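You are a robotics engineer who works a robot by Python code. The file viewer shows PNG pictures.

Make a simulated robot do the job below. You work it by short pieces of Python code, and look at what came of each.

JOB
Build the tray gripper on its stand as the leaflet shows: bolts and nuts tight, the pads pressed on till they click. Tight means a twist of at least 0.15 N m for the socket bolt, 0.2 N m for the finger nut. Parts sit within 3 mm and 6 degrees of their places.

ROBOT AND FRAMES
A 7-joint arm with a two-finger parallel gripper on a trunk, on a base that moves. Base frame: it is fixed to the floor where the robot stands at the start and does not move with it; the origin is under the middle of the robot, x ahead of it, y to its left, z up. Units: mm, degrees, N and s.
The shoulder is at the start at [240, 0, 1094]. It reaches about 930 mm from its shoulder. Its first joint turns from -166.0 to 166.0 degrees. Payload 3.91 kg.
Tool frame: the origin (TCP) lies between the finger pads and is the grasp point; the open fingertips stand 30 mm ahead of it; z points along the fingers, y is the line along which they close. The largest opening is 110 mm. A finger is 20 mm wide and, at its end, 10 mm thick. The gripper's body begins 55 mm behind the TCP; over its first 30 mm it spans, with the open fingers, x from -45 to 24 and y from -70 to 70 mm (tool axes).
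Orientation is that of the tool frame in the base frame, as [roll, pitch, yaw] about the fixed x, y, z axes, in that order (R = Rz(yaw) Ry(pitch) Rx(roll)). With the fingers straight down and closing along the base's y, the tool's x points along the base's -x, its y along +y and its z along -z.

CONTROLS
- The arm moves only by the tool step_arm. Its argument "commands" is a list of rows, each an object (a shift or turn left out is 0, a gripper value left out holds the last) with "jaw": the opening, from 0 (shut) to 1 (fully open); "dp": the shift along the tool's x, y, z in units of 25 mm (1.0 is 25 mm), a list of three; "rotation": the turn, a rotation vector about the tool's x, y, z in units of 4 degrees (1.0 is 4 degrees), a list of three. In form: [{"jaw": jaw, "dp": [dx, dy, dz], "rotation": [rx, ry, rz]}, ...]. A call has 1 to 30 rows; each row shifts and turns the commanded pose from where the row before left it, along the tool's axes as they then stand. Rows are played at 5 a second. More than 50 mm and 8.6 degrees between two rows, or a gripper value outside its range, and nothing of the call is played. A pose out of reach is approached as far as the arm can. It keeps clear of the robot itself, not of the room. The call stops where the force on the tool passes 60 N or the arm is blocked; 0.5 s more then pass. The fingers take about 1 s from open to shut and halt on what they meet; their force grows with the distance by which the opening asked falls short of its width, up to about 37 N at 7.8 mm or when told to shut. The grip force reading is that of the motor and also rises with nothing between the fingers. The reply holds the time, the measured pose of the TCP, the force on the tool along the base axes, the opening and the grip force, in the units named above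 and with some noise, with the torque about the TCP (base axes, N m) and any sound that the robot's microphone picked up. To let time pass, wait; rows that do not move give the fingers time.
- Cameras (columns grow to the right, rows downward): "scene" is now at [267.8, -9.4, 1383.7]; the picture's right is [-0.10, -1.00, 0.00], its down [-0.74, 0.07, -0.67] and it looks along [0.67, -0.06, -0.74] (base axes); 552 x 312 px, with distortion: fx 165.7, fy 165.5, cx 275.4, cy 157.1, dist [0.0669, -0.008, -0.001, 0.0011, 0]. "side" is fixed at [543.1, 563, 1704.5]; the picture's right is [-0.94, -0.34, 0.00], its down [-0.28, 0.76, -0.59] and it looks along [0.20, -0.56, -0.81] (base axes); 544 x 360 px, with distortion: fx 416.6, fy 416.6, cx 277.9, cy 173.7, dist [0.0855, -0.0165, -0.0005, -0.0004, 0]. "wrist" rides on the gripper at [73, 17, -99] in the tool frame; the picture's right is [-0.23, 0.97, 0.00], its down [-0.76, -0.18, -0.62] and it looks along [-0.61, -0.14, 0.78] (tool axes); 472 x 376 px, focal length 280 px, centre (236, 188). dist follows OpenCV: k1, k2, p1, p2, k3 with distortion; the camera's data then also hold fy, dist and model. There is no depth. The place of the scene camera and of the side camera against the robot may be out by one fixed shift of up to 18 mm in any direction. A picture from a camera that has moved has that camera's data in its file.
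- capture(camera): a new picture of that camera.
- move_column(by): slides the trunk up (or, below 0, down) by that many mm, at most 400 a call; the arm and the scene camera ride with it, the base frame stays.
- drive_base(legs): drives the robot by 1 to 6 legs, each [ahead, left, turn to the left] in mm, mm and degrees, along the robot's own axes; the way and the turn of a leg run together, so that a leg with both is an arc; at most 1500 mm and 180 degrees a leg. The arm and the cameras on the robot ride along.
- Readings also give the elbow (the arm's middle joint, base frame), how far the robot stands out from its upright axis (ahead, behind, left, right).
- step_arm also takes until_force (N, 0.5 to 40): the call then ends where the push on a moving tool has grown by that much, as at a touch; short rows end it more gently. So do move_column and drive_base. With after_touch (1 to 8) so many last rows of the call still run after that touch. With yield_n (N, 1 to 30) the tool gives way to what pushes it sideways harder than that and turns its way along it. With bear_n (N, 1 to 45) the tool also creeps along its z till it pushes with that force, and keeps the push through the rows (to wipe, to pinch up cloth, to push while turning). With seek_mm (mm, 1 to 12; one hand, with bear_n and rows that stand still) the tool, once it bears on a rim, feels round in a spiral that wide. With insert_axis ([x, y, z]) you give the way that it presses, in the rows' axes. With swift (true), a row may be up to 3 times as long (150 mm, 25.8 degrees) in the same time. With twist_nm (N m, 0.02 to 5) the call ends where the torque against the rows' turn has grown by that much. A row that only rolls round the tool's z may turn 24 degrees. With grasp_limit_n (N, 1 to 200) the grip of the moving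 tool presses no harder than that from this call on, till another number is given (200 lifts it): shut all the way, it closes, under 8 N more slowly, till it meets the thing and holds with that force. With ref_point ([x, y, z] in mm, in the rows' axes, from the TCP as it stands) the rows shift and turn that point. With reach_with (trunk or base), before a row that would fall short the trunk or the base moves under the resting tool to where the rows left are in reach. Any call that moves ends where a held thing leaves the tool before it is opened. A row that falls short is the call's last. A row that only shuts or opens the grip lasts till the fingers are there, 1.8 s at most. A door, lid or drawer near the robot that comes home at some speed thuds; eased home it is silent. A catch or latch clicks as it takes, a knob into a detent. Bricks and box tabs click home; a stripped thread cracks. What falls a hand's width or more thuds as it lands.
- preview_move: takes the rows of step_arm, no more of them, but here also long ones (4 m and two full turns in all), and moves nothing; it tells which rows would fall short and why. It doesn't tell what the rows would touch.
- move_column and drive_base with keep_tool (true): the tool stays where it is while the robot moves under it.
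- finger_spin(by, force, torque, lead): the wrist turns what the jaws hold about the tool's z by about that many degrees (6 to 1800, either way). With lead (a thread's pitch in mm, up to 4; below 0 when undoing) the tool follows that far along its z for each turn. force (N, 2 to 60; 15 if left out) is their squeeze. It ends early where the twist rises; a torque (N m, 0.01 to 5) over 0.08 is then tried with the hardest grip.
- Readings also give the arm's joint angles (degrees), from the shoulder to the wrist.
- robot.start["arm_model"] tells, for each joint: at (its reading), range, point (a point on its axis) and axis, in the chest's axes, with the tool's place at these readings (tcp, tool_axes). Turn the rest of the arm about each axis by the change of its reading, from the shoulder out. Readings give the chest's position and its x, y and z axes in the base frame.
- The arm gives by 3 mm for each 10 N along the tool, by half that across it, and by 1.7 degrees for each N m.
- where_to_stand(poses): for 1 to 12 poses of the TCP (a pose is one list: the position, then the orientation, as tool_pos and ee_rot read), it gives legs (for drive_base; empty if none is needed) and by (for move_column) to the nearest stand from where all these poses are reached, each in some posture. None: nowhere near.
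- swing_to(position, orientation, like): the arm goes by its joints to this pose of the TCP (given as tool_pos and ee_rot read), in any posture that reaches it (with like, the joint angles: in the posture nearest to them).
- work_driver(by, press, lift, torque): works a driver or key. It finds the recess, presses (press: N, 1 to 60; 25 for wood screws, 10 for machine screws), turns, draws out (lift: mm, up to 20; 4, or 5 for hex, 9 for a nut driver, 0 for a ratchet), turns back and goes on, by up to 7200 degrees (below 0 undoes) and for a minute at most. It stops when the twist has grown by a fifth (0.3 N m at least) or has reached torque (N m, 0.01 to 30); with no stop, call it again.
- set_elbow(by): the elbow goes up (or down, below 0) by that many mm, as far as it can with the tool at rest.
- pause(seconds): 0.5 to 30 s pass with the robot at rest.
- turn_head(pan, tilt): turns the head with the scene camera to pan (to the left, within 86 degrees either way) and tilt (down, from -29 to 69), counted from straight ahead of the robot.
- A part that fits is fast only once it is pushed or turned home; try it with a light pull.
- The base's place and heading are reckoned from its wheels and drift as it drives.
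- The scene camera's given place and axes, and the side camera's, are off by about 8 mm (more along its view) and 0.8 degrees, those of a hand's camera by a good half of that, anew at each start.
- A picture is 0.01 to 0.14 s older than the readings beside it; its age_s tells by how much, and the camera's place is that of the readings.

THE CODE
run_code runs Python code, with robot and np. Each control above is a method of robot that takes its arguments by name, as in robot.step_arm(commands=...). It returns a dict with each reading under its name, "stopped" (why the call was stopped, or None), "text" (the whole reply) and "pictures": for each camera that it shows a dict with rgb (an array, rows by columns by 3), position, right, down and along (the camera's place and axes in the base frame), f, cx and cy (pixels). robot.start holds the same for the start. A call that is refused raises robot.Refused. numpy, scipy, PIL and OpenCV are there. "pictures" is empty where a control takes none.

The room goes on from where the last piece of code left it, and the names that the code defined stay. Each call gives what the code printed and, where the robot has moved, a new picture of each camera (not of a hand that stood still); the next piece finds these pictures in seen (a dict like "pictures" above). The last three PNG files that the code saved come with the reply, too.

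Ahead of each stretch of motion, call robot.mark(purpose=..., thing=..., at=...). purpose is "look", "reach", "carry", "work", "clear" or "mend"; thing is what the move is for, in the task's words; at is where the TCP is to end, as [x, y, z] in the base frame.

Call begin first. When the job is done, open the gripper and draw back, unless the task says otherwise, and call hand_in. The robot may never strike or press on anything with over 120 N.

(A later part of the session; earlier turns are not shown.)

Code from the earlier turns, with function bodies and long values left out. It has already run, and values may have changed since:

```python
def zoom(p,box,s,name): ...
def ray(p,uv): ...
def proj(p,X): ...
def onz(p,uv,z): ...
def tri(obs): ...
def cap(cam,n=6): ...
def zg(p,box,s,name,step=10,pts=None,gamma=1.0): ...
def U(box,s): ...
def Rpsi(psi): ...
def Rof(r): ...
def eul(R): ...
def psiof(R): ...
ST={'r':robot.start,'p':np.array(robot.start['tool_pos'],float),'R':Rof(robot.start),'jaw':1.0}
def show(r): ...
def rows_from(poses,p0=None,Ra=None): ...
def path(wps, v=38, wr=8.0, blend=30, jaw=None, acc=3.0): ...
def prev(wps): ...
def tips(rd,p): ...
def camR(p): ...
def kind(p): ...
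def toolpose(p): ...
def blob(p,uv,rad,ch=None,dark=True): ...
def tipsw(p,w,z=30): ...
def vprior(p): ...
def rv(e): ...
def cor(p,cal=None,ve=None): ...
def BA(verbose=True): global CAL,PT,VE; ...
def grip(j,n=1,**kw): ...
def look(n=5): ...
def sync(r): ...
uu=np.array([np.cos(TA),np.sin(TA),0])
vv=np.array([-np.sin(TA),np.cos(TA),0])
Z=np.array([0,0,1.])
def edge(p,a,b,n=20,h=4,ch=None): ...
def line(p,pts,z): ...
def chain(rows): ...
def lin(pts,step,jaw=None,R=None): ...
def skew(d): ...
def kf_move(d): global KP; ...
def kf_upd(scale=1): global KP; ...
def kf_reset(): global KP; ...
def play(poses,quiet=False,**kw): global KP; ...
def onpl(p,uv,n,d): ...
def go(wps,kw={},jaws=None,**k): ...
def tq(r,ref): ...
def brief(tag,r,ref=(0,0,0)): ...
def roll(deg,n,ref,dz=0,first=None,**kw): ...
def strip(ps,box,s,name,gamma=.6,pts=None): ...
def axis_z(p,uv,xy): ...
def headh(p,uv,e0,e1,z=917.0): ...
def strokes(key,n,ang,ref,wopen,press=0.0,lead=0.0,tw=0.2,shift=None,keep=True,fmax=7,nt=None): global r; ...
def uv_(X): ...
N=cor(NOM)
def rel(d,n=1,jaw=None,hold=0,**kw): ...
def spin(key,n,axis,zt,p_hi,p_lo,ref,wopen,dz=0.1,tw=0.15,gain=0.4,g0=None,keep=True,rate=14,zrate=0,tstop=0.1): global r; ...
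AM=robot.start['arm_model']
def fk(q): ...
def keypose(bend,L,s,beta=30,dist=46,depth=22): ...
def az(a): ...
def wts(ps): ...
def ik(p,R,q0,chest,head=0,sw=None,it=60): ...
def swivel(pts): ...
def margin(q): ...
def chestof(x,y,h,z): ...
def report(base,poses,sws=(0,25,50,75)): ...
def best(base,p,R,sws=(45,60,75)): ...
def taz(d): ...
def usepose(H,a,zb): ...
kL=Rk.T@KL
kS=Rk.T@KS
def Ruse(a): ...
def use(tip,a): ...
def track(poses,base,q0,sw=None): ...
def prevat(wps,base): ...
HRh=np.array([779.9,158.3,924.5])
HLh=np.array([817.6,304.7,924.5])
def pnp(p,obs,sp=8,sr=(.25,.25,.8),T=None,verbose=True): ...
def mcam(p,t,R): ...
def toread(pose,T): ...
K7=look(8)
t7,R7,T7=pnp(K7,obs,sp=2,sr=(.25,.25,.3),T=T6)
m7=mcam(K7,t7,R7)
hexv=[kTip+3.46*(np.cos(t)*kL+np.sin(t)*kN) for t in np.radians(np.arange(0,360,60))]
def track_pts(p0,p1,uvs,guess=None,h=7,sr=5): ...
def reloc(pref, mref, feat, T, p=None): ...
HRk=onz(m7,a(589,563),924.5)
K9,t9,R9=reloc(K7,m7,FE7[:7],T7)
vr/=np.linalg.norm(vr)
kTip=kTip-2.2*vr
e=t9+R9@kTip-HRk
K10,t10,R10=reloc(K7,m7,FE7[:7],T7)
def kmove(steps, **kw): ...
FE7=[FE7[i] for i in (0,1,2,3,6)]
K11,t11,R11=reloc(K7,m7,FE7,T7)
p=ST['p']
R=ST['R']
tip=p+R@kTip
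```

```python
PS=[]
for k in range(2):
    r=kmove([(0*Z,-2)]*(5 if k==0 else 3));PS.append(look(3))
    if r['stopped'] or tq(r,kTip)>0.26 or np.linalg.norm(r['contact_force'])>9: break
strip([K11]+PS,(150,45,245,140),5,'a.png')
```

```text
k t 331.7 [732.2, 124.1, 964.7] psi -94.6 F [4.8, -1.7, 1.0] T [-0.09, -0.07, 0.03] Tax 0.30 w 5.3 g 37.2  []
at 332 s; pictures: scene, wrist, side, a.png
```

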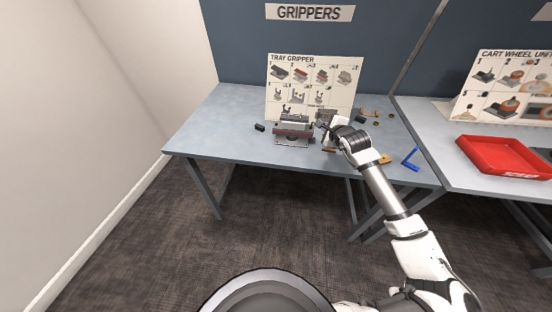

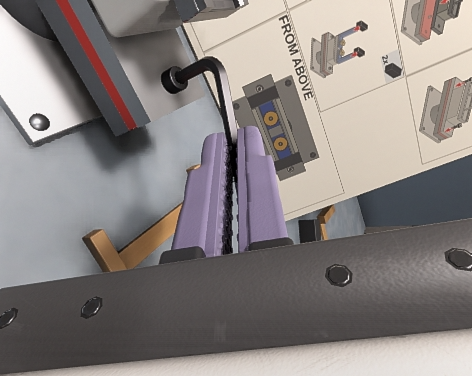

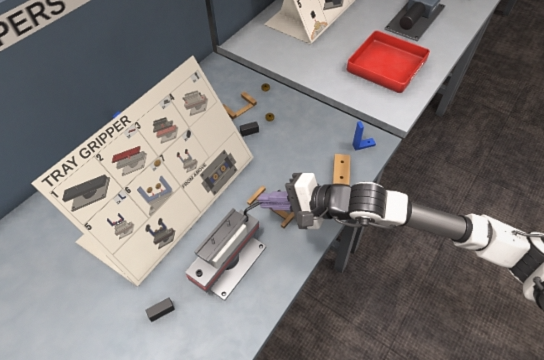

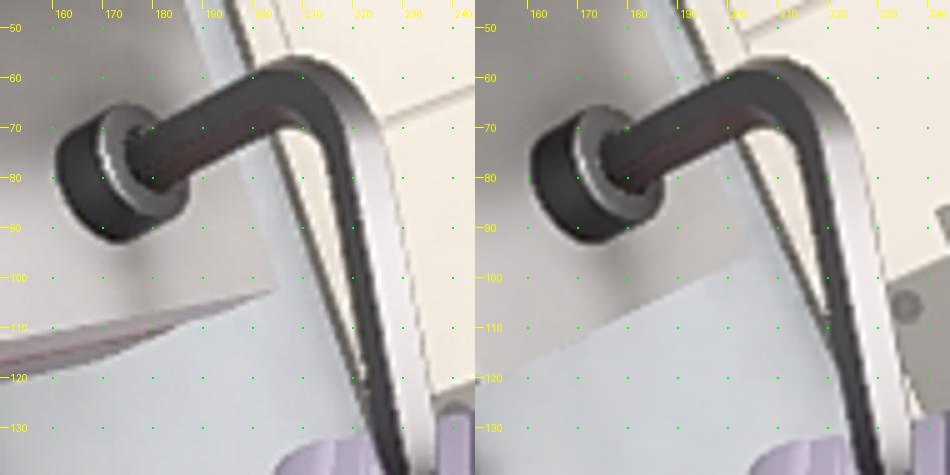

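```python
r=kmove([(0*Z,-1.5)]*2+[(0*Z,0)]*2);PS.append(look(3));print(r['text'])
strip([K11]+PS,(150,45,245,140),5,'a.png')
```

```text
k t 332.6 [729.8, 126.9, 964.9] psi -97.4 F [4.2, -3.5, 0.1] T [-0.04, -0.07, 0.07] Tax 0.41 w 5.3 g 37.5  ['mean force: [3.4, -2.7, 0.83]']
t: 332.6
tool_pos: [729.8, 126.9, 964.9]
ee_rot: [115.0, -16.4, 82.6]
contact_force: [4.2, -3.5, 0.1]
mean force: [3.4, -2.7, 0.83]
ft_torque: [-0.04, -0.07, 0.07]
width: 5.3
grip_force: 37.5
joint angles: [91.6, 62.5, -78.4, 114.5, -132.2, 47.4, -51.0]
elbow: [207.9, 61.6, 934.1]
joints allow a turn about the tool's z of: [260.0, -190.0]
trunk travel left (down, up): [-608.0, 74.0]
robot x, y, heading: [-59.3, 389.3, 0.5]
stands out: [824.0, 340.0, 340.0, 396.0]
chest position: [79.6, 384.9, 1093.3]
chest axes: [[1.0, 0.0056, -0.0002], [-0.0056, 1.0, 0.0002], [0.0002, -0.0002, 1.0]]
head pan, tilt: [-5.5, 47.7]
at 333 s; pictures: scene, wrist, side, a.png
```

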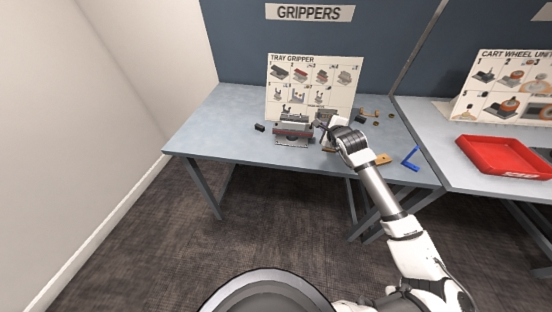

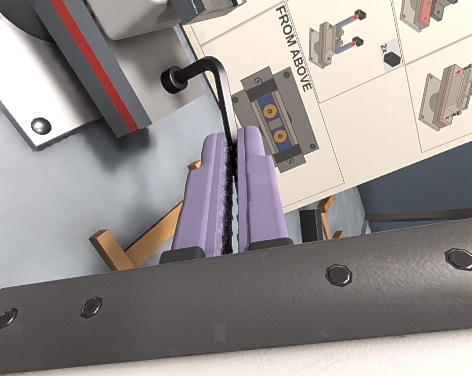

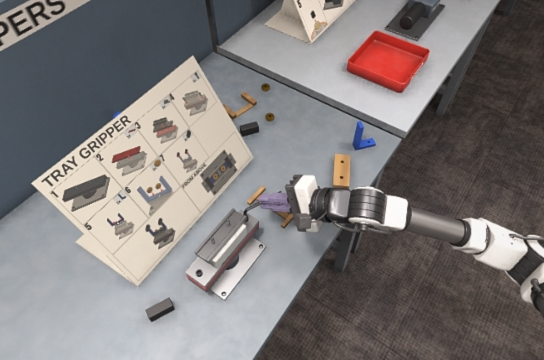

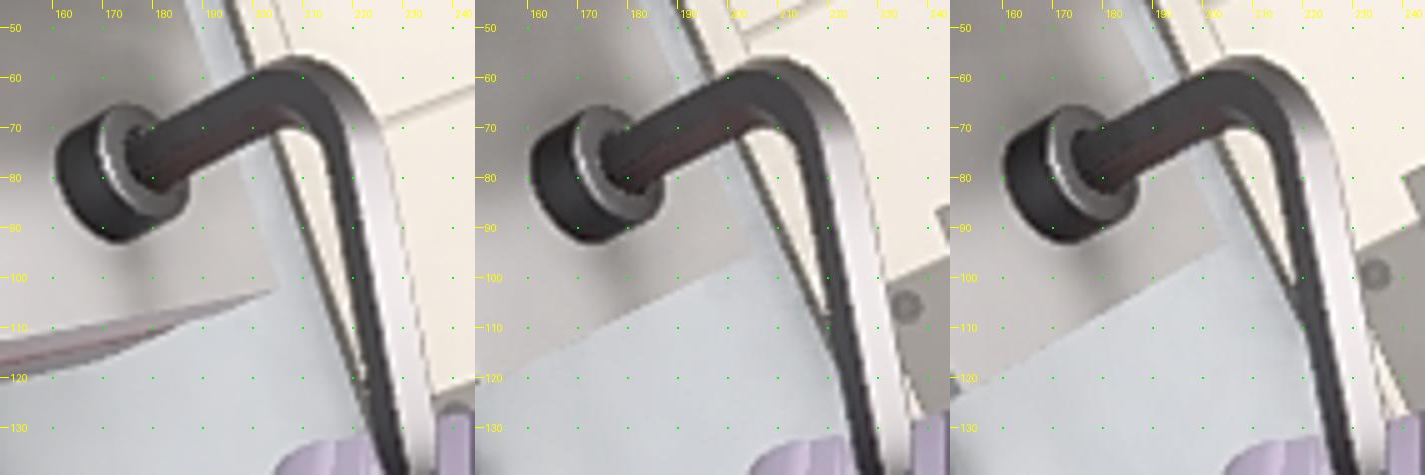

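```python
pw=look(4);zg(pw,None,2,'a.png',step=40)
ps_=cap('side',4);zg(ps_,None,2,'b.png',step=40)
pc=cap('scene',4);zg(pc,None,2,'c.png',step=40)
print(ST['r']['text'])
```

```text
t: 332.6
tool_pos: [729.8, 126.9, 964.9]
ee_rot: [115.0, -16.4, 82.6]
contact_force: [4.2, -3.5, 0.1]
mean force: [3.4, -2.7, 0.83]
ft_torque: [-0.04, -0.07, 0.07]
width: 5.3
grip_force: 37.5
joint angles: [91.6, 62.5, -78.4, 114.5, -132.2, 47.4, -51.0]
elbow: [207.9, 61.6, 934.1]
joints allow a turn about the tool's z of: [260.0, -190.0]
trunk travel left (down, up): [-608.0, 74.0]
robot x, y, heading: [-59.3, 389.3, 0.5]
stands out: [824.0, 340.0, 340.0, 396.0]
chest position: [79.6, 384.9, 1093.3]
chest axes: [[1.0, 0.0056, -0.0002], [-0.0056, 1.0, 0.0002], [0.0002, -0.0002, 1.0]]
head pan, tilt: [-5.5, 47.7]
at 333 s; pictures: a.png, b.png, c.png
```

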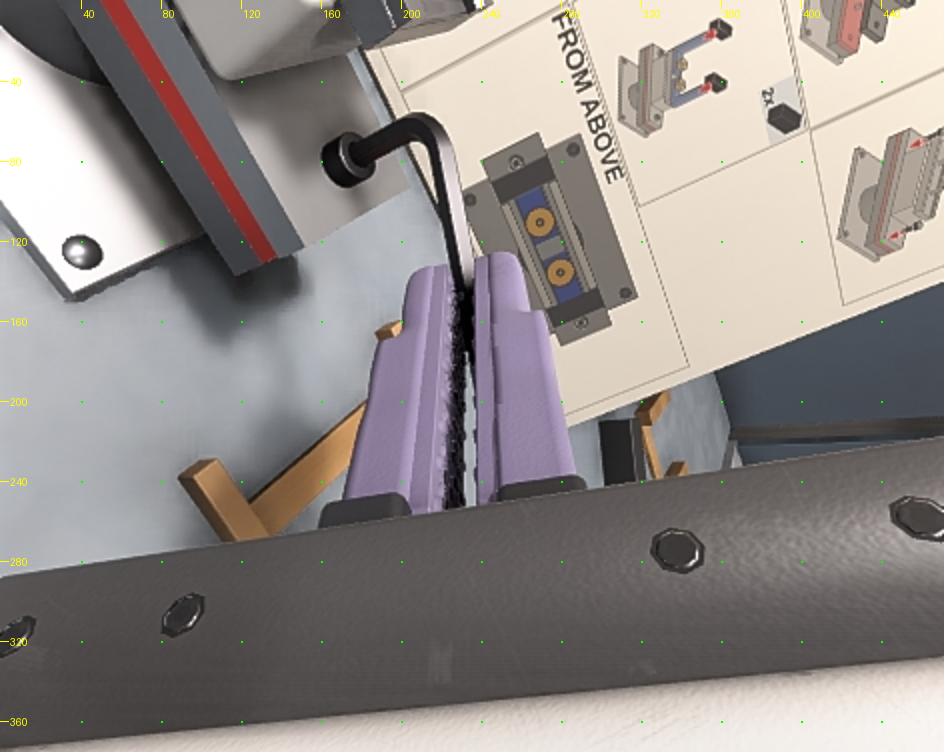

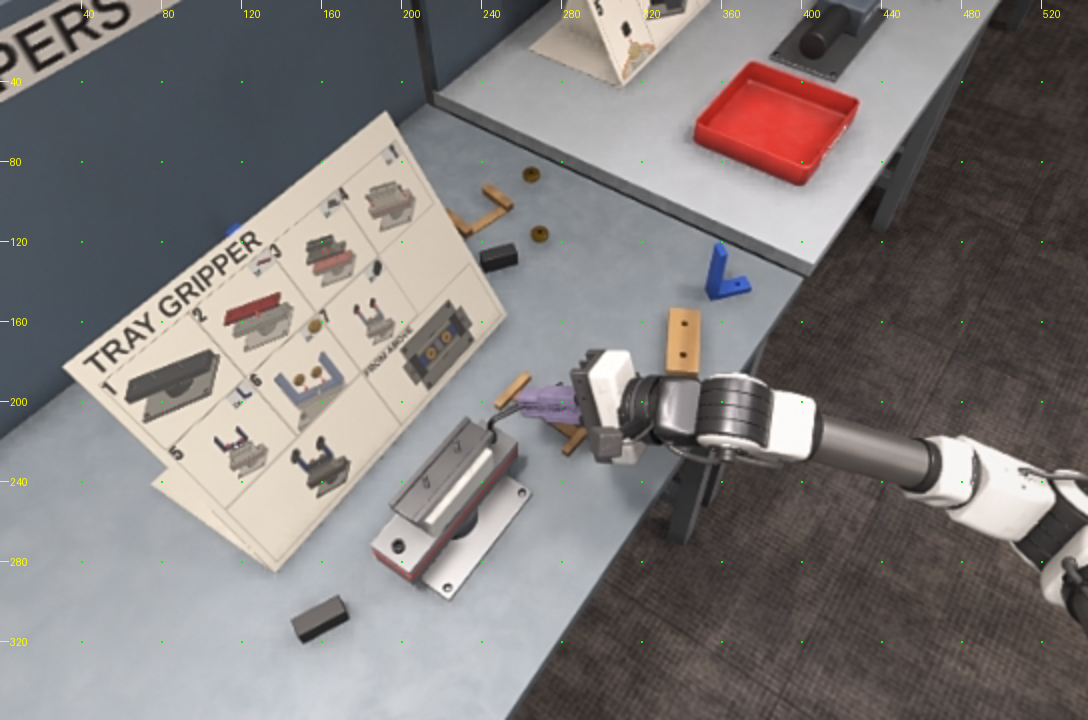

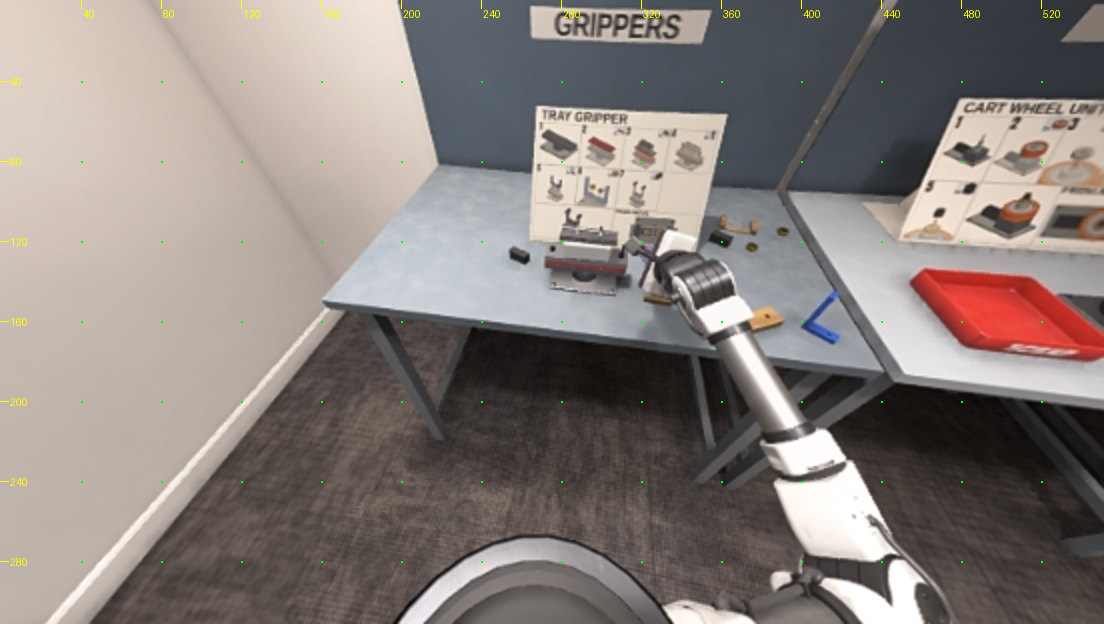

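```python
robot.mark(purpose='clear',thing='hex key out of the right socket bolt',at=(ST['p']+10*Z).round().tolist())
r=kmove([(0*Z,1.2),(0*Z,1.2),(1*Z,0),(2*Z,0),(3*Z,0),(4*Z,0)])
print(r['text'][-300:])
kf_reset()
pw=look(4);zg(pw,(120,20,280,160),5,'a.png',step=10,gamma=.7)
```

```text
k t 334.3 [731.3, 126.0, 974.1] psi -95.1 F [0.0, 0.2, -1.0] T [-0.01, 0.01, -0.02] Tax -0.03 w 5.3 g 36.4  []
z of: [260.0, -190.0]
trunk travel left (down, up): [-608.0, 74.0]
robot x, y, heading: [-59.4, 389.4, 0.5]
stands out: [824.0, 340.0, 340.0, 400.0]
chest position: [79.6, 385.0, 1093.3]
chest axes: [[1.0, 0.0059, -0.0002], [-0.0059, 1.0, 0.0001], [0.0002, -0.0001, 1.0]]
head pan, tilt: [-5.5, 47.7]
at 334 s; pictures: scene, wrist, side, a.png
```

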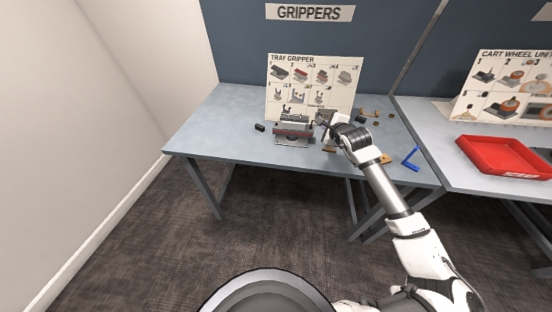

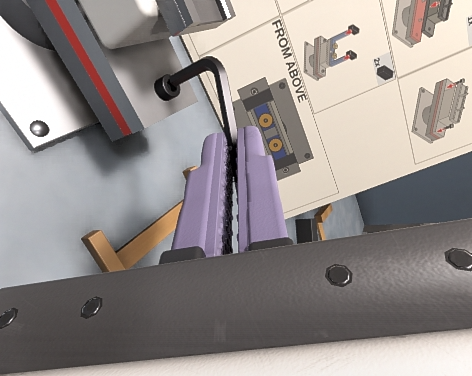

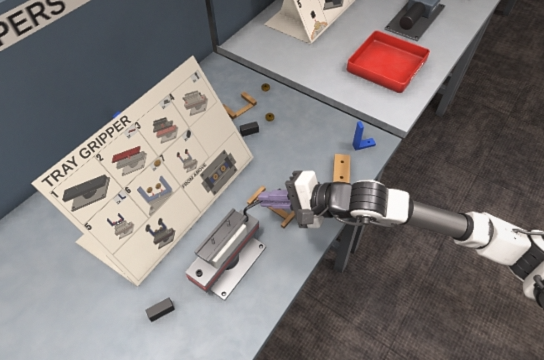

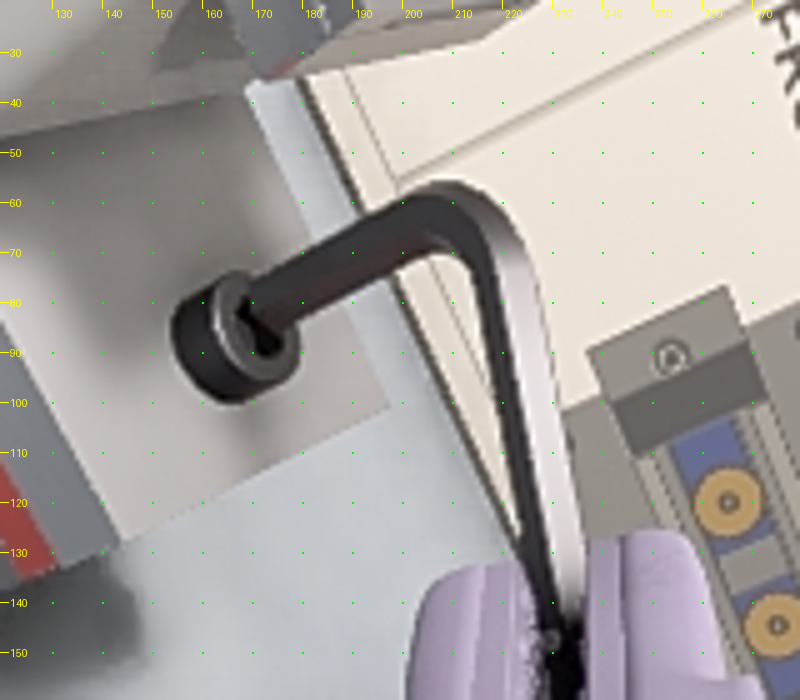

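```python
qn=np.array(ST['r']['joint angles']);print(qn, AM['joints'] if 'joints' in AM else AM.keys())
tg=[use(HLh+6*Z,198),use(HLh-4*Z,183)]
for b in [(-59,389),(-60,480),(-60,560),(-100,560),(-60,650),(-100,650),(-140,650),(-140,560)]:
    print(b)
    w=[use(HLh+60*Z-50*uu,220)]+tg
    out=track(w,(b[0],b[1],0.5,1093),qn)
    for o in out[1:]: print('  ',o[0].round(0),round(o[1],1),o[2][3].round(0))
```

```text
[  91.7   64.4  -77.9  113.5 -126.8   46.   -54.3] dict_keys(['at', 'range', 'point', 'axis', 'slides', 'tcp', 'tool_axes'])
(-59, 389)
   [  47.   62.  -76.  113. -184.  114.    4.] 0.0 [428. 182. 934.]
   [  37.   63.  -74.  102. -188.  125.   11.] 0.0 [464. 227. 940.]
(-60, 480)
   [  59.   62.  -76.  114. -181.  104.   -0.] 0.0 [379. 227. 932.]
   [  48.   63.  -75.  104. -186.  116.    7.] 0.0 [423. 265. 938.]
(-60, 560)
   [  67.   62.  -75.  112. -178.   94.   -4.] 0.0 [339. 280. 933.]
   [  57.   63.  -74.  104. -184.  108.    4.] 0.0 [387. 310. 938.]
(-100, 560)
   [  61.   64.  -73.  103. -178.   91.   -4.] 0.0 [327. 292. 943.]
   [  52.   65.  -72.   94. -184.  104.    5.] 0.0 [373. 326. 949.]
(-60, 650)
   [  74.   63.  -73.  106. -174.   83.   -9.] 0.0 [304. 350. 938.]
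   [  64.   63.  -73.   99. -182.   97.    0.] 0.0 [353. 374. 941.]
(-100, 650)
   [  68.   65.  -72.   97. -174.   80.   -8.] 0.0 [297. 360. 949.]
   [  58.   65.  -71.   90. -182.   94.    1.] 0.0 [343. 388. 954.]
(-140, 650)
   [  62.   67.  -70.   88. -174.   77.   -8.] 0.0 [290. 374. 961.]
   [  52.   68.  -69.   80. -181.   90.    2.] 0.0 [334. 407. 968.]
(-140, 560)
   [  56.   65.  -71.   94. -178.   87.   -4.] 0.0 [315. 308. 954.]
   [  46.   67.  -70.   85. -184.  100.    5.] 0.0 [358. 346. 963.]
at 334 s; pictures: none, as the robot has not moved
```

```python
print(AM['range']); print(swivel(fk(qn)[2])[0])
for b in [(-59,389),(-60,520),(-100,580),(-100,650)]:
    print(b)
    for sw in (30,45,60,75,90,120,135,150):
        w=[use(HLh+60*Z-50*uu,220)]+tg
        out=track(w,(b[0],b[1],0.5,1093),qn,sw)
        print('  ',sw,[(o[0].round(0).astype(int).tolist(),round(o[1]),int(o[2][3][2])) for o in out[1:]])
```

```text
[[-164.0, 164.0], [-66.0, 124.0], [-147.0, 147.0], [2.0, 147.0], [-164.0, 164.0], [-115.0, 115.0], [-172.0, 172.0]]
117.80518563740719
(-59, 389)
   30 [([27, 133, -137, 113, -120, 76, 67], 0, 1318), ([17, 128, -141, 102, -106, 85, 68], 0, 1292)]
   45 [([37, 123, -123, 113, -127, 86, 60], 0, 1273), ([27, 119, -126, 102, -116, 96, 64], 0, 1251)]
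   60 [([43, 112, -111, 113, -136, 95, 52], 0, 1215), ([33, 109, -114, 102, -126, 106, 58], 0, 1198)]
   75 [([47, 100, -102, 113, -146, 103, 42], 0, 1147), ([37, 98, -104, 102, -139, 114, 49], 0, 1136)]
   90 [([49, 88, -94, 113, -157, 109, 30], 0, 1075), ([39, 87, -94, 102, -153, 121, 38], 0, 1070)]
   120 [([47, 63, -76, 113, -184, 114, 4], 0, 934), ([37, 64, -74, 102, -188, 125, 11], 0, 941)]
   135 [([42, 51, -65, 113, -197, 111, -9], 0, 876), ([32, 53, -62, 102, -204, 122, -2], 0, 888)]
   150 [([33, 40, -51, 113, -209, 106, -22], 0, 832), ([22, 43, -46, 102, -219, 115, -14], 0, 848)]
(-60, 520)
   30 [([43, 133, -137, 113, -132, 65, 64], 0, 1317), ([33, 129, -140, 104, -117, 76, 65], 0, 1296)]
   45 [([53, 123, -123, 113, -137, 74, 55], 0, 1273), ([43, 120, -126, 104, -125, 86, 59], 0, 1254)]
   60 [([60, 112, -111, 113, -143, 82, 45], 0, 1215), ([49, 110, -114, 104, -134, 95, 51], 0, 1200)]
   75 [([64, 100, -102, 113, -151, 89, 34], 0, 1147), ([53, 98, -104, 104, -145, 103, 42], 0, 1137)]
   90 [([65, 88, -94, 113, -159, 94, 23], 0, 1075), ([55, 87, -94, 104, -157, 109, 31], 0, 1070)]
   120 [([63, 63, -76, 113, -179, 99, -2], 0, 934), ([53, 63, -75, 104, -185, 112, 6], 0, 939)]
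   135 [([58, 51, -65, 113, -189, 98, -14], 0, 876), ([48, 52, -63, 104, -199, 110, -6], 0, 885)]
   150 [([49, 40, -51, 113, -199, 95, -26], 0, 832), ([39, 43, -47, 104, -211, 105, -18], 0, 843)]
(-100, 580)
   30 [([45, 129, -140, 102, -134, 57, 59], 0, 1298), ([36, 125, -143, 94, -119, 69, 58], 0, 1276)]
   45 [([55, 120, -125, 102, -139, 65, 49], 0, 1257), ([45, 117, -128, 94, -128, 79, 52], 0, 1238)]
   60 [([61, 110, -113, 102, -144, 73, 39], 0, 1203), ([51, 108, -115, 94, -137, 87, 44], 0, 1189)]
   75 [([64, 99, -103, 102, -151, 79, 29], 0, 1141), ([55, 98, -104, 94, -147, 93, 36], 0, 1131)]
   90 [([66, 87, -93, 102, -159, 84, 19], 0, 1075), ([56, 87, -94, 94, -159, 98, 26], 0, 1070)]
   120 [([63, 64, -73, 102, -177, 89, -4], 0, 946), ([53, 65, -72, 94, -183, 102, 4], 0, 951)]
   135 [([58, 54, -61, 102, -186, 88, -16], 0, 892), ([48, 55, -59, 94, -196, 100, -7], 0, 901)]
   150 [([49, 44, -46, 102, -195, 86, -27], 0, 851), ([39, 47, -43, 94, -207, 96, -17], 0, 863)]
(-100, 650)
   30 [([50, 127, -141, 97, -138, 50, 57], 0, 1288), ([41, 124, -143, 90, -123, 63, 55], 0, 1268)]
   45 [([60, 119, -126, 97, -141, 58, 46], 0, 1249), ([50, 116, -128, 90, -131, 72, 48], 0, 1232)]
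   60 [([66, 109, -114, 97, -146, 64, 36], 0, 1198), ([56, 107, -115, 90, -139, 79, 41], 0, 1184)]
   75 [([69, 99, -103, 97, -152, 70, 25], 0, 1138), ([60, 97, -104, 90, -149, 86, 32], 0, 1129)]
   90 [([71, 87, -93, 97, -159, 75, 14], 0, 1075), ([62, 87, -93, 90, -159, 90, 22], 0, 1070)]
   120 [([68, 65, -72, 97, -174, 80, -8], 0, 951), ([59, 66, -71, 90, -181, 94, 1], 0, 955)]
   135 [([63, 55, -60, 97, -182, 81, -19], 0, 900), ([53, 56, -58, 90, -193, 93, -9], 0, 907)]
   150 [([54, 46, -44, 97, -190, 79, -31], 0, 861), ([45, 48, -42, 90, -203, 89, -19], 0, 871)]
at 334 s; pictures: none, as the robot has not moved
```

```python
def TU(u,v,z): return u*uu+v*vv+z*Z
print(uv_(HRh),uv_(HLh))
W=[use(TU(672,340,945),240),use(TU(668,505,948),203),use(TU(712,503,938),198),use(HLh+7*Z,198)]
Wr=[toread(w,T7) for w in W]
prev(Wr+[toread(use(HLh-4.5*Z,198),T7),toread(use(HLh-4.5*Z,190),T7),toread(use(HLh-4.5*Z,182),T7),toread(use(HLh-4.5*Z,172),T7)])
```

```text
[716.03 347.28 924.5 ] [716.14 498.46 924.5 ]
every row is in reach
at 334 s; pictures: scene, wrist, side
```

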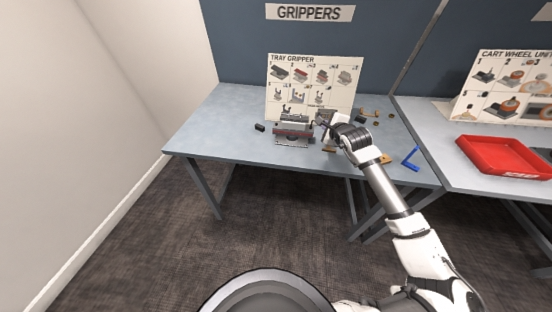

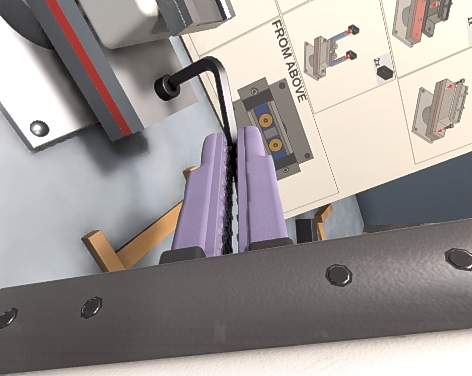

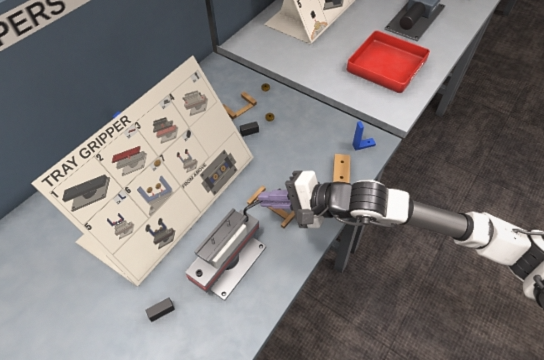

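```python
W=[use(TU(668,338,945),240),use(TU(664,510,948),203),use(TU(712,504,940),198),use(HLh+9*Z,198)]
Wr=[toread(w,T7) for w in W]
ps=path(Wr,v=24,wr=6,blend=20)
print(np.array([uv_(T7[0]@(p+R@kTip)+T7[1]) for p,R,_ in ps]).round(0).tolist())
robot.mark(purpose='carry',thing='hex key to the left socket bolt',at=Wr[-1][0].round().tolist())
r=go(Wr,v=24,wr=6,blend=20)
print(r['joint angles'],r['elbow'])
L1=look(6);c=cor(L1);m=mcam(L1,T7[0]@c['tcp']+T7[1],T7[0]@c['tR'])
FL=[HLh-8*Z+14.2*vv-25*uu,HLh-8*Z+14.2*vv+25*uu]
print(proj(m,FL+[HLh]))
zg(L1,(100,0,260,150),6,'a.png',step=10,gamma=.7,pts=proj(m,FL+[HLh]))
```

```text
[[709.0, 347.0, 932.0], [696.0, 344.0, 936.0], [678.0, 341.0, 942.0], [669.0, 350.0, 945.0], [669.0, 369.0, 946.0], [669.0, 388.0, 946.0], [669.0, 407.0, 946.0], [669.0, 426.0, 947.0], [668.0, 445.0, 947.0], [668.0, 464.0, 947.0], [666.0, 482.0, 948.0], [666.0, 500.0, 948.0], [677.0, 508.0, 946.0], [698.0, 505.0, 942.0], [712.0, 502.0, 938.0], [716.0, 498.0, 934.0]]
t 337.8 pos [756.4, 322.8, 977.3] rot [115.1, -16.8, 35.0] psi -145.0 F [0.4, 0.1, -1.6] T [0.02, -0.01, 0.0] w 5.3 g 37.1 stopped None
  j [46.3, 96.1, -99.3, 112.5, -148.9, 106.1, 38.4] elbow [451.9, 151.3, 1126.2] chest [79.4, 385.0, 1093.8]
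  > joints allow a turn about the tool's z of: [150.0, -230.0]
  pose [756.91 322.58 977.74] err [-0.47 -1.67 -0.2 ] [-0.14 -0.16 -0.23] vs chain [-0.47 -1.67 -0.2 ] [-0.14 -0.16 -0.23]
[46.3, 96.1, -99.3, 112.5, -148.9, 106.1, 38.4] [451.9, 151.3, 1126.2]
[[126.68 120.81]
 [133.51  37.95]
 [160.76  84.3 ]]
at 338 s; pictures: scene, wrist, side, a.png
```

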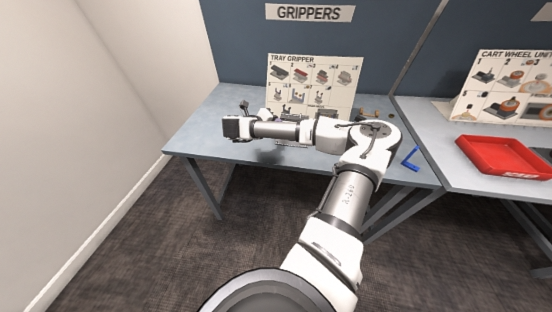

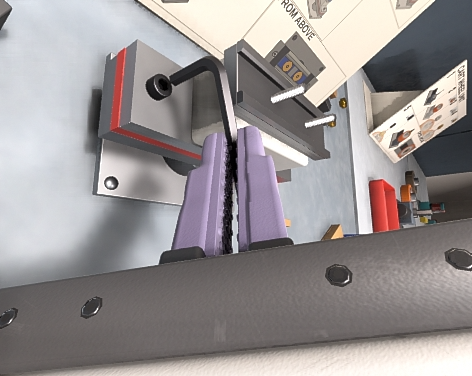

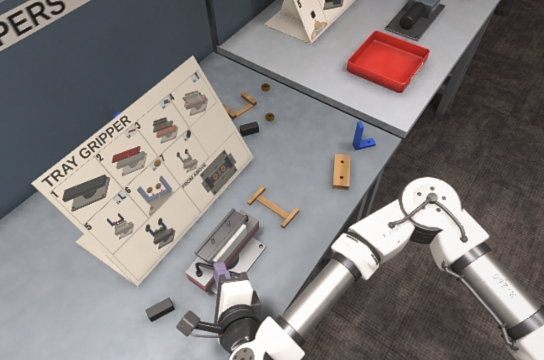

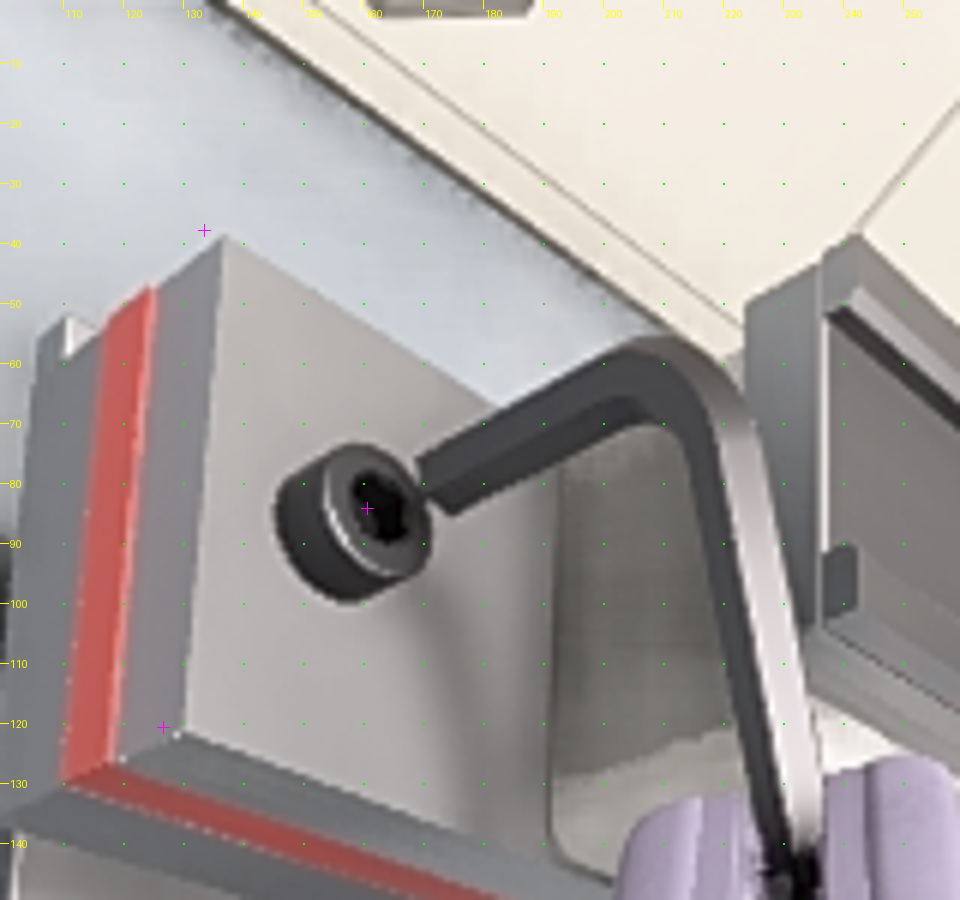

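```python
for h in (0,4,7,8,9,10): print(h,proj(N,[kTip+h*kS]))
sc=blob(L1,(162.5,84),7);print('socket',sc)
FL=[HLh-8*Z+13*vv-25*uu,HLh-8*Z+13*vv+25*uu]
t,R,T8=pnp(L1,[(FL[0],(130.2,121.4),.5),(FL[1],(136.8,38.6),.5),(HLh,(162.3,84.3),.25)],sp=3,T=T7)
print('tip-head uvz',uv_(t+R@kTip-HLh),'L',taz(R@kL),'tilt',R@kS)
m=mcam(L1,t,R)
hexp=[HLh+3.55*az(18+60*i) for i in range(6)]+[HLh+6.5*az(30*i) for i in range(12)]
zg(L1,(140,64,190,104),20,'a.png',step=10,gamma=.5,pts=proj(m,hexp))
```

```text
0 [[173.86  80.13]]
4 [[169.3   82.64]]
7 [[165.97  84.47]]
8 [[164.87  85.07]]
9 [[163.79  85.66]]
10 [[162.71  86.26]]
socket (np.float64(164.02852773366274), np.float64(84.22683959767075))
pnp [ 0.23  0.36 -0.76 -0.01  0.08  0.01] res [[0.0, 0.1], [0.1, 0.3], [-0.1, -0.1]]
tip-head uvz [ 0.18 -1.66  8.17] L -162.2235888939838 tilt [ 0. -0. -1.]
at 338 s; pictures: a.png
```

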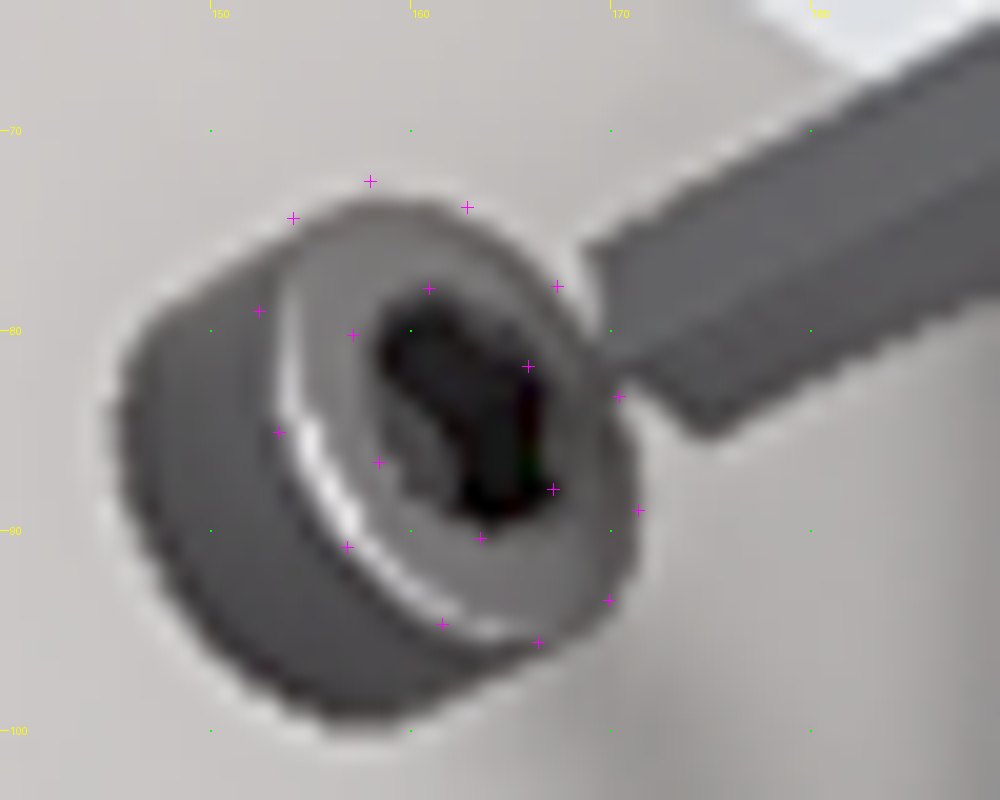

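```python
robot.mark(purpose='work',thing='hex key into the left socket bolt',at=(ST['p']-12.6*Z+1.5*vv).round().tolist())
r=kmove([(0.75*vv-0.1*uu-2.5*Z,0.1)]*2+[(0*Z,0)])
L2=look(6)
def chk(p,hc):
    return
mL1=mcam(L1,t,R)
featL=[((130.2,121.4),916.5),((136.8,38.6),916.5),((110,130),900.5),((124.5,47),908.5),((242,38.5),967.5)]
p2,t2,R2=reloc(L1,mL1,featL,T8,L2)
print('tip-head uvz',uv_(t2+R2@kTip-HLh),'L',taz(R2@kL),'tilt',R2@kS)
zg(L2,(145,60,195,100),16,'a.png',step=10,gamma=.5,pts=proj(mcam(L2,t2,R2),hexp))
```

```text
k t 338.5 [758.0, 323.1, 974.0] psi -144.9 F [0.0, 0.2, 0.0] T [-0.02, 0.01, -0.01] Tax -0.02 w 5.3 g 37.3  []
pnp [-0.95  1.03  0.11  0.02 -0.    0.06] res [[-0.0, 0.1], [-0.1, -0.0], [0.1, -0.1], [0.0, -0.0], [0.1, -0.0]]
tip-head uvz [0.08 0.12 5.12] L -162.15743160638135 tilt [ 0. -0. -1.]
at 339 s; pictures: scene, wrist, side, a.png
```

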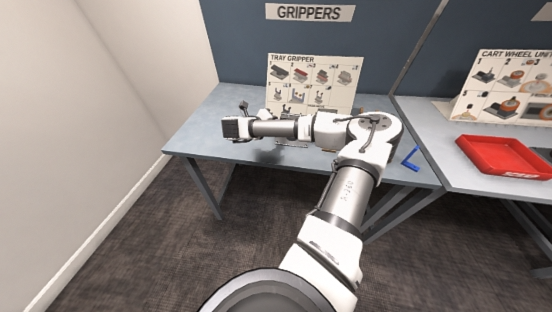

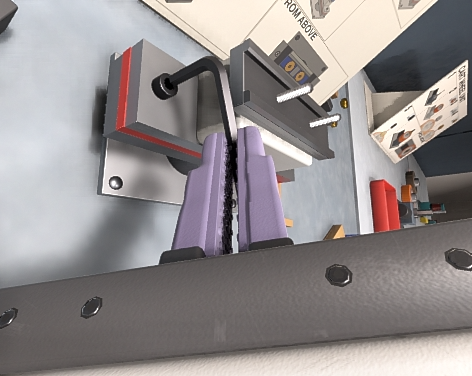

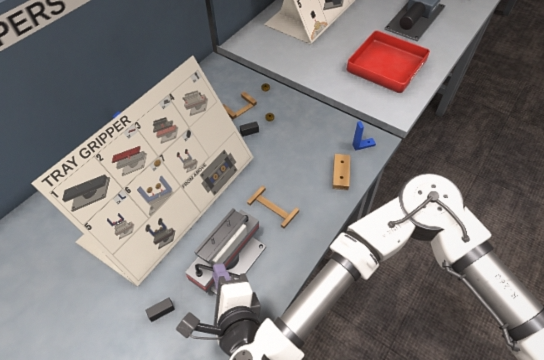

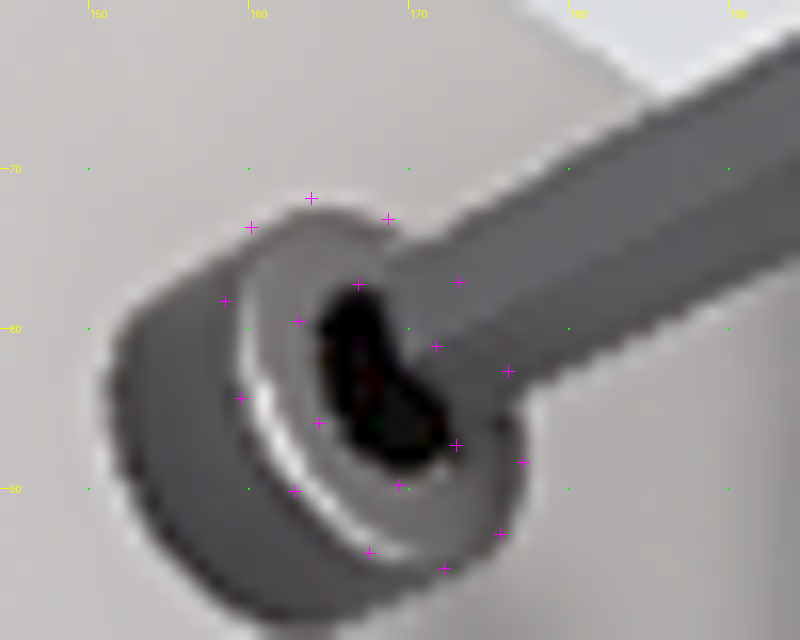

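```python
r=kmove([(-1.0*Z,0)]*3+[(-0.6*Z,0)]*12,until_force=3)
p3,t3,R3=reloc(L1,mL1,featL,T8)
print('tip-head uvz',uv_(t3+R3@kTip-HLh),'L',taz(R3@kL),'tilt',R3@kS)
zg(p3,(150,58,200,98),16,'a.png',step=10,gamma=.5,pts=proj(mcam(p3,t3,R3),hexp))
```

```text
k t 340.8 [756.3, 325.2, 969.5] psi -144.9 F [-0.5, -0.3, 1.3] T [0.0, -0.09, -0.01] Tax 0.02 w 5.3 g 36.4 stopped in row 9: the force on the tool changed by as much as was asked; the commanded pose now lies on the row's line, as far along as the tool got []
pnp [-0.3   0.13  0.48 -0.04 -0.03  0.03] res [[-0.1, 0.1], [-0.2, 0.0], [0.1, -0.1], [0.2, -0.1], [0.1, -0.0]]
tip-head uvz [0.09 0.95 0.68] L -162.11809684983123 tilt [ 0.   -0.01 -1.  ]
at 341 s; pictures: scene, wrist, side, a.png
```

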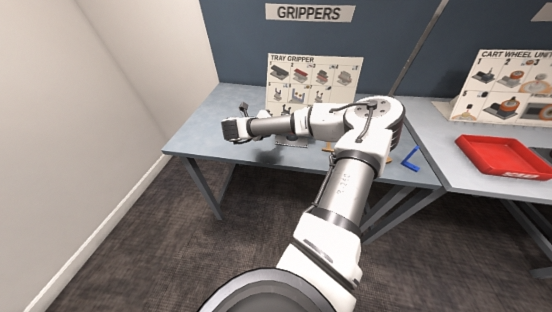

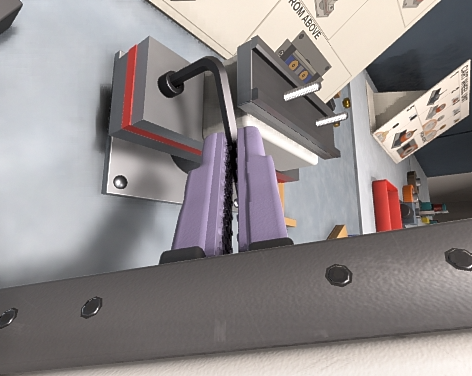

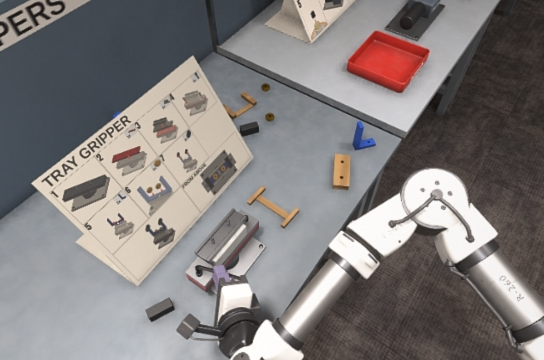

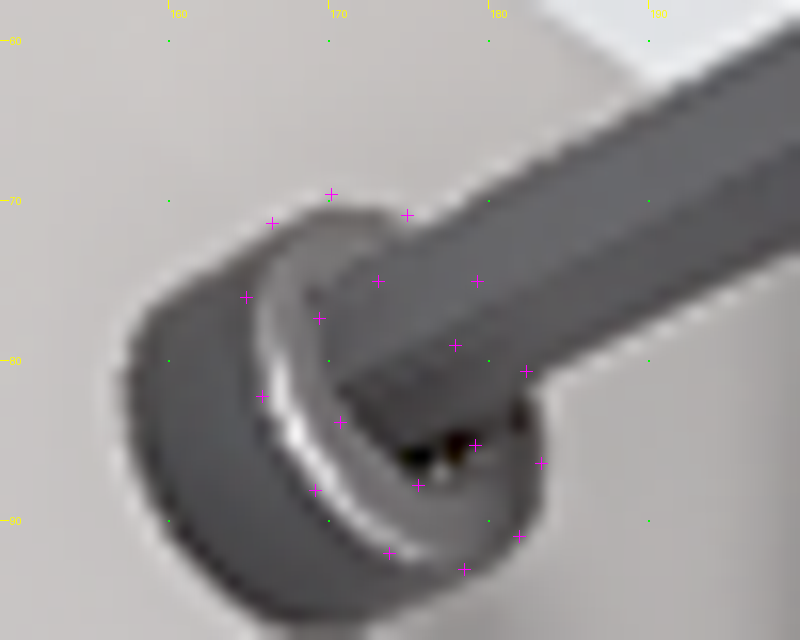

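```python
m3=mcam(p3,t3,R3);hc=proj(m3,[HLh])[0];print(hc)
d=onz(m3,hc+[.2,.15],924.5)-onz(m3,(173.8,80.1),924.5);print(uv_(d))
dd=(d+(-0.09*uu-0.95*vv))/2 if np.linalg.norm(d)<1.6 else None
dd=d
r=kmove([(dd/2,0)]*2+[(-0.5*Z,0)]*11,until_force=3)
p3,t3,R3=reloc(L1,mL1,featL,T8)
print('tip-head uvz',uv_(t3+R3@kTip-HLh),'L',taz(R3@kL),'tilt',R3@kS)
zg(p3,(150,58,200,98),16,'a.png',step=10,gamma=.5,pts=proj(mcam(p3,t3,R3),hexp))
```

```text
[174.41  81.47]
[-0.64 -0.61  0.  ]
k t 342.6 [756.7, 324.6, 968.8] psi -145.0 F [-0.2, -0.2, -0.1] T [-0.04, 0.02, -0.05] Tax -0.03 w 5.3 g 36.7 stopped in row 7: the force on the tool changed by as much as was asked; the commanded pose now lies on the row's line, as far along as the tool got []
pnp [-0.96 -0.01  0.28 -0.01  0.03  0.07] res [[0.1, 0.2], [-0.2, 0.1], [-0.0, -0.1], [0.1, -0.1], [0.0, -0.0]]
tip-head uvz [-0.49 -0.35 -0.04] L -162.24198062042817 tilt [ 0. -0. -1.]
at 343 s; pictures: scene, wrist, side, a.png
```

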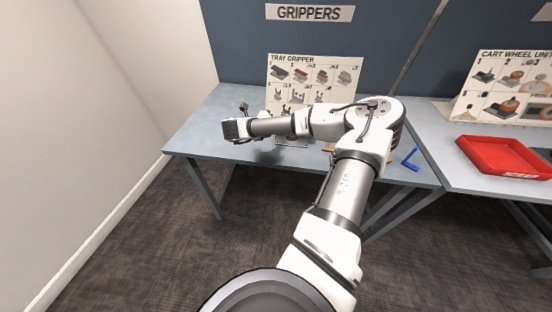

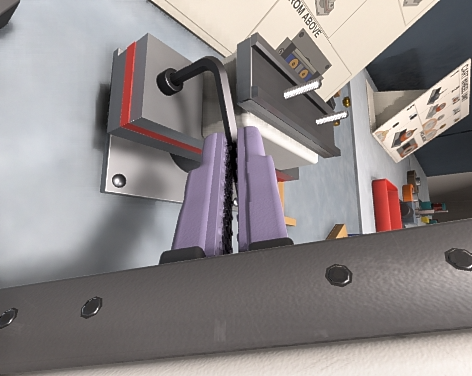

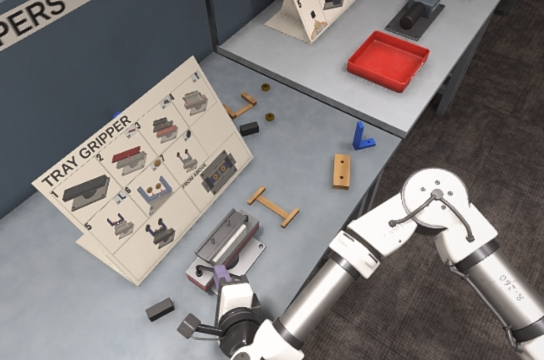

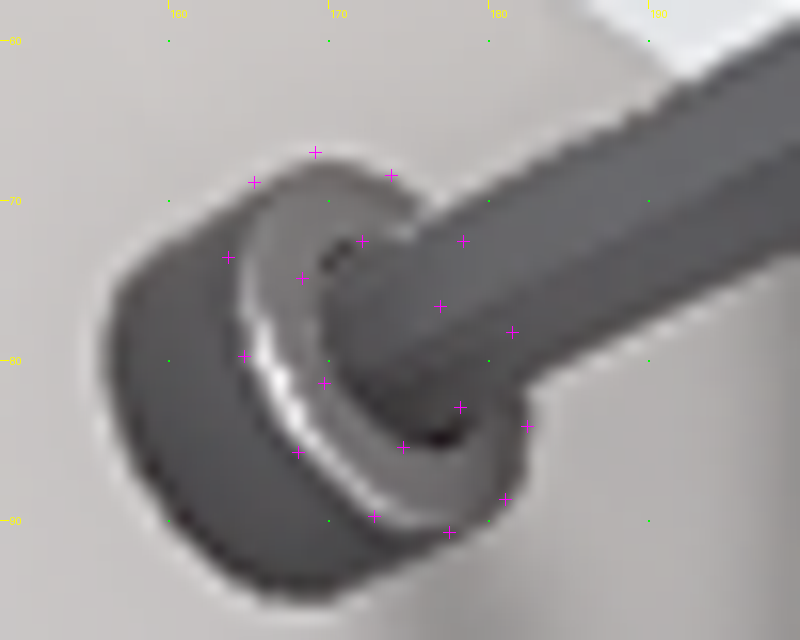

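```python
r=kmove([(0.3*uu+0.25*vv,0)]+[(-0.5*Z,0)]*11,until_force=3.5)
p3,t3,R3=reloc(L1,mL1,featL,T8)
print('tip-head uvz',uv_(t3+R3@kTip-HLh),'L',taz(R3@kL),'tilt',R3@kS)
zg(p3,(150,58,200,98),16,'a.png',step=10,gamma=.5,pts=proj(mcam(p3,t3,R3),hexp))
```

```text
k t 344.2 [757.7, 324.2, 966.4] psi -145.0 F [-4.0, 0.5, -0.2] T [-0.03, 0.06, -0.04] Tax -0.01 w 5.3 g 36.8 stopped in row 6: the force on the tool changed by as much as was asked; the commanded pose now lies on the row's line, as far along as the tool got []
pnp [-1.02  0.01  1.06 -0.04  0.04  0.09] res [[0.2, 0.1], [-0.2, 0.1], [-0.1, 0.0], [0.2, -0.1], [-0.0, -0.1]]
tip-head uvz [-0.25 -0.44 -1.25] L -162.1857743816518 tilt [-0. -0. -1.]
at 344 s; pictures: scene, wrist, side, a.png
```

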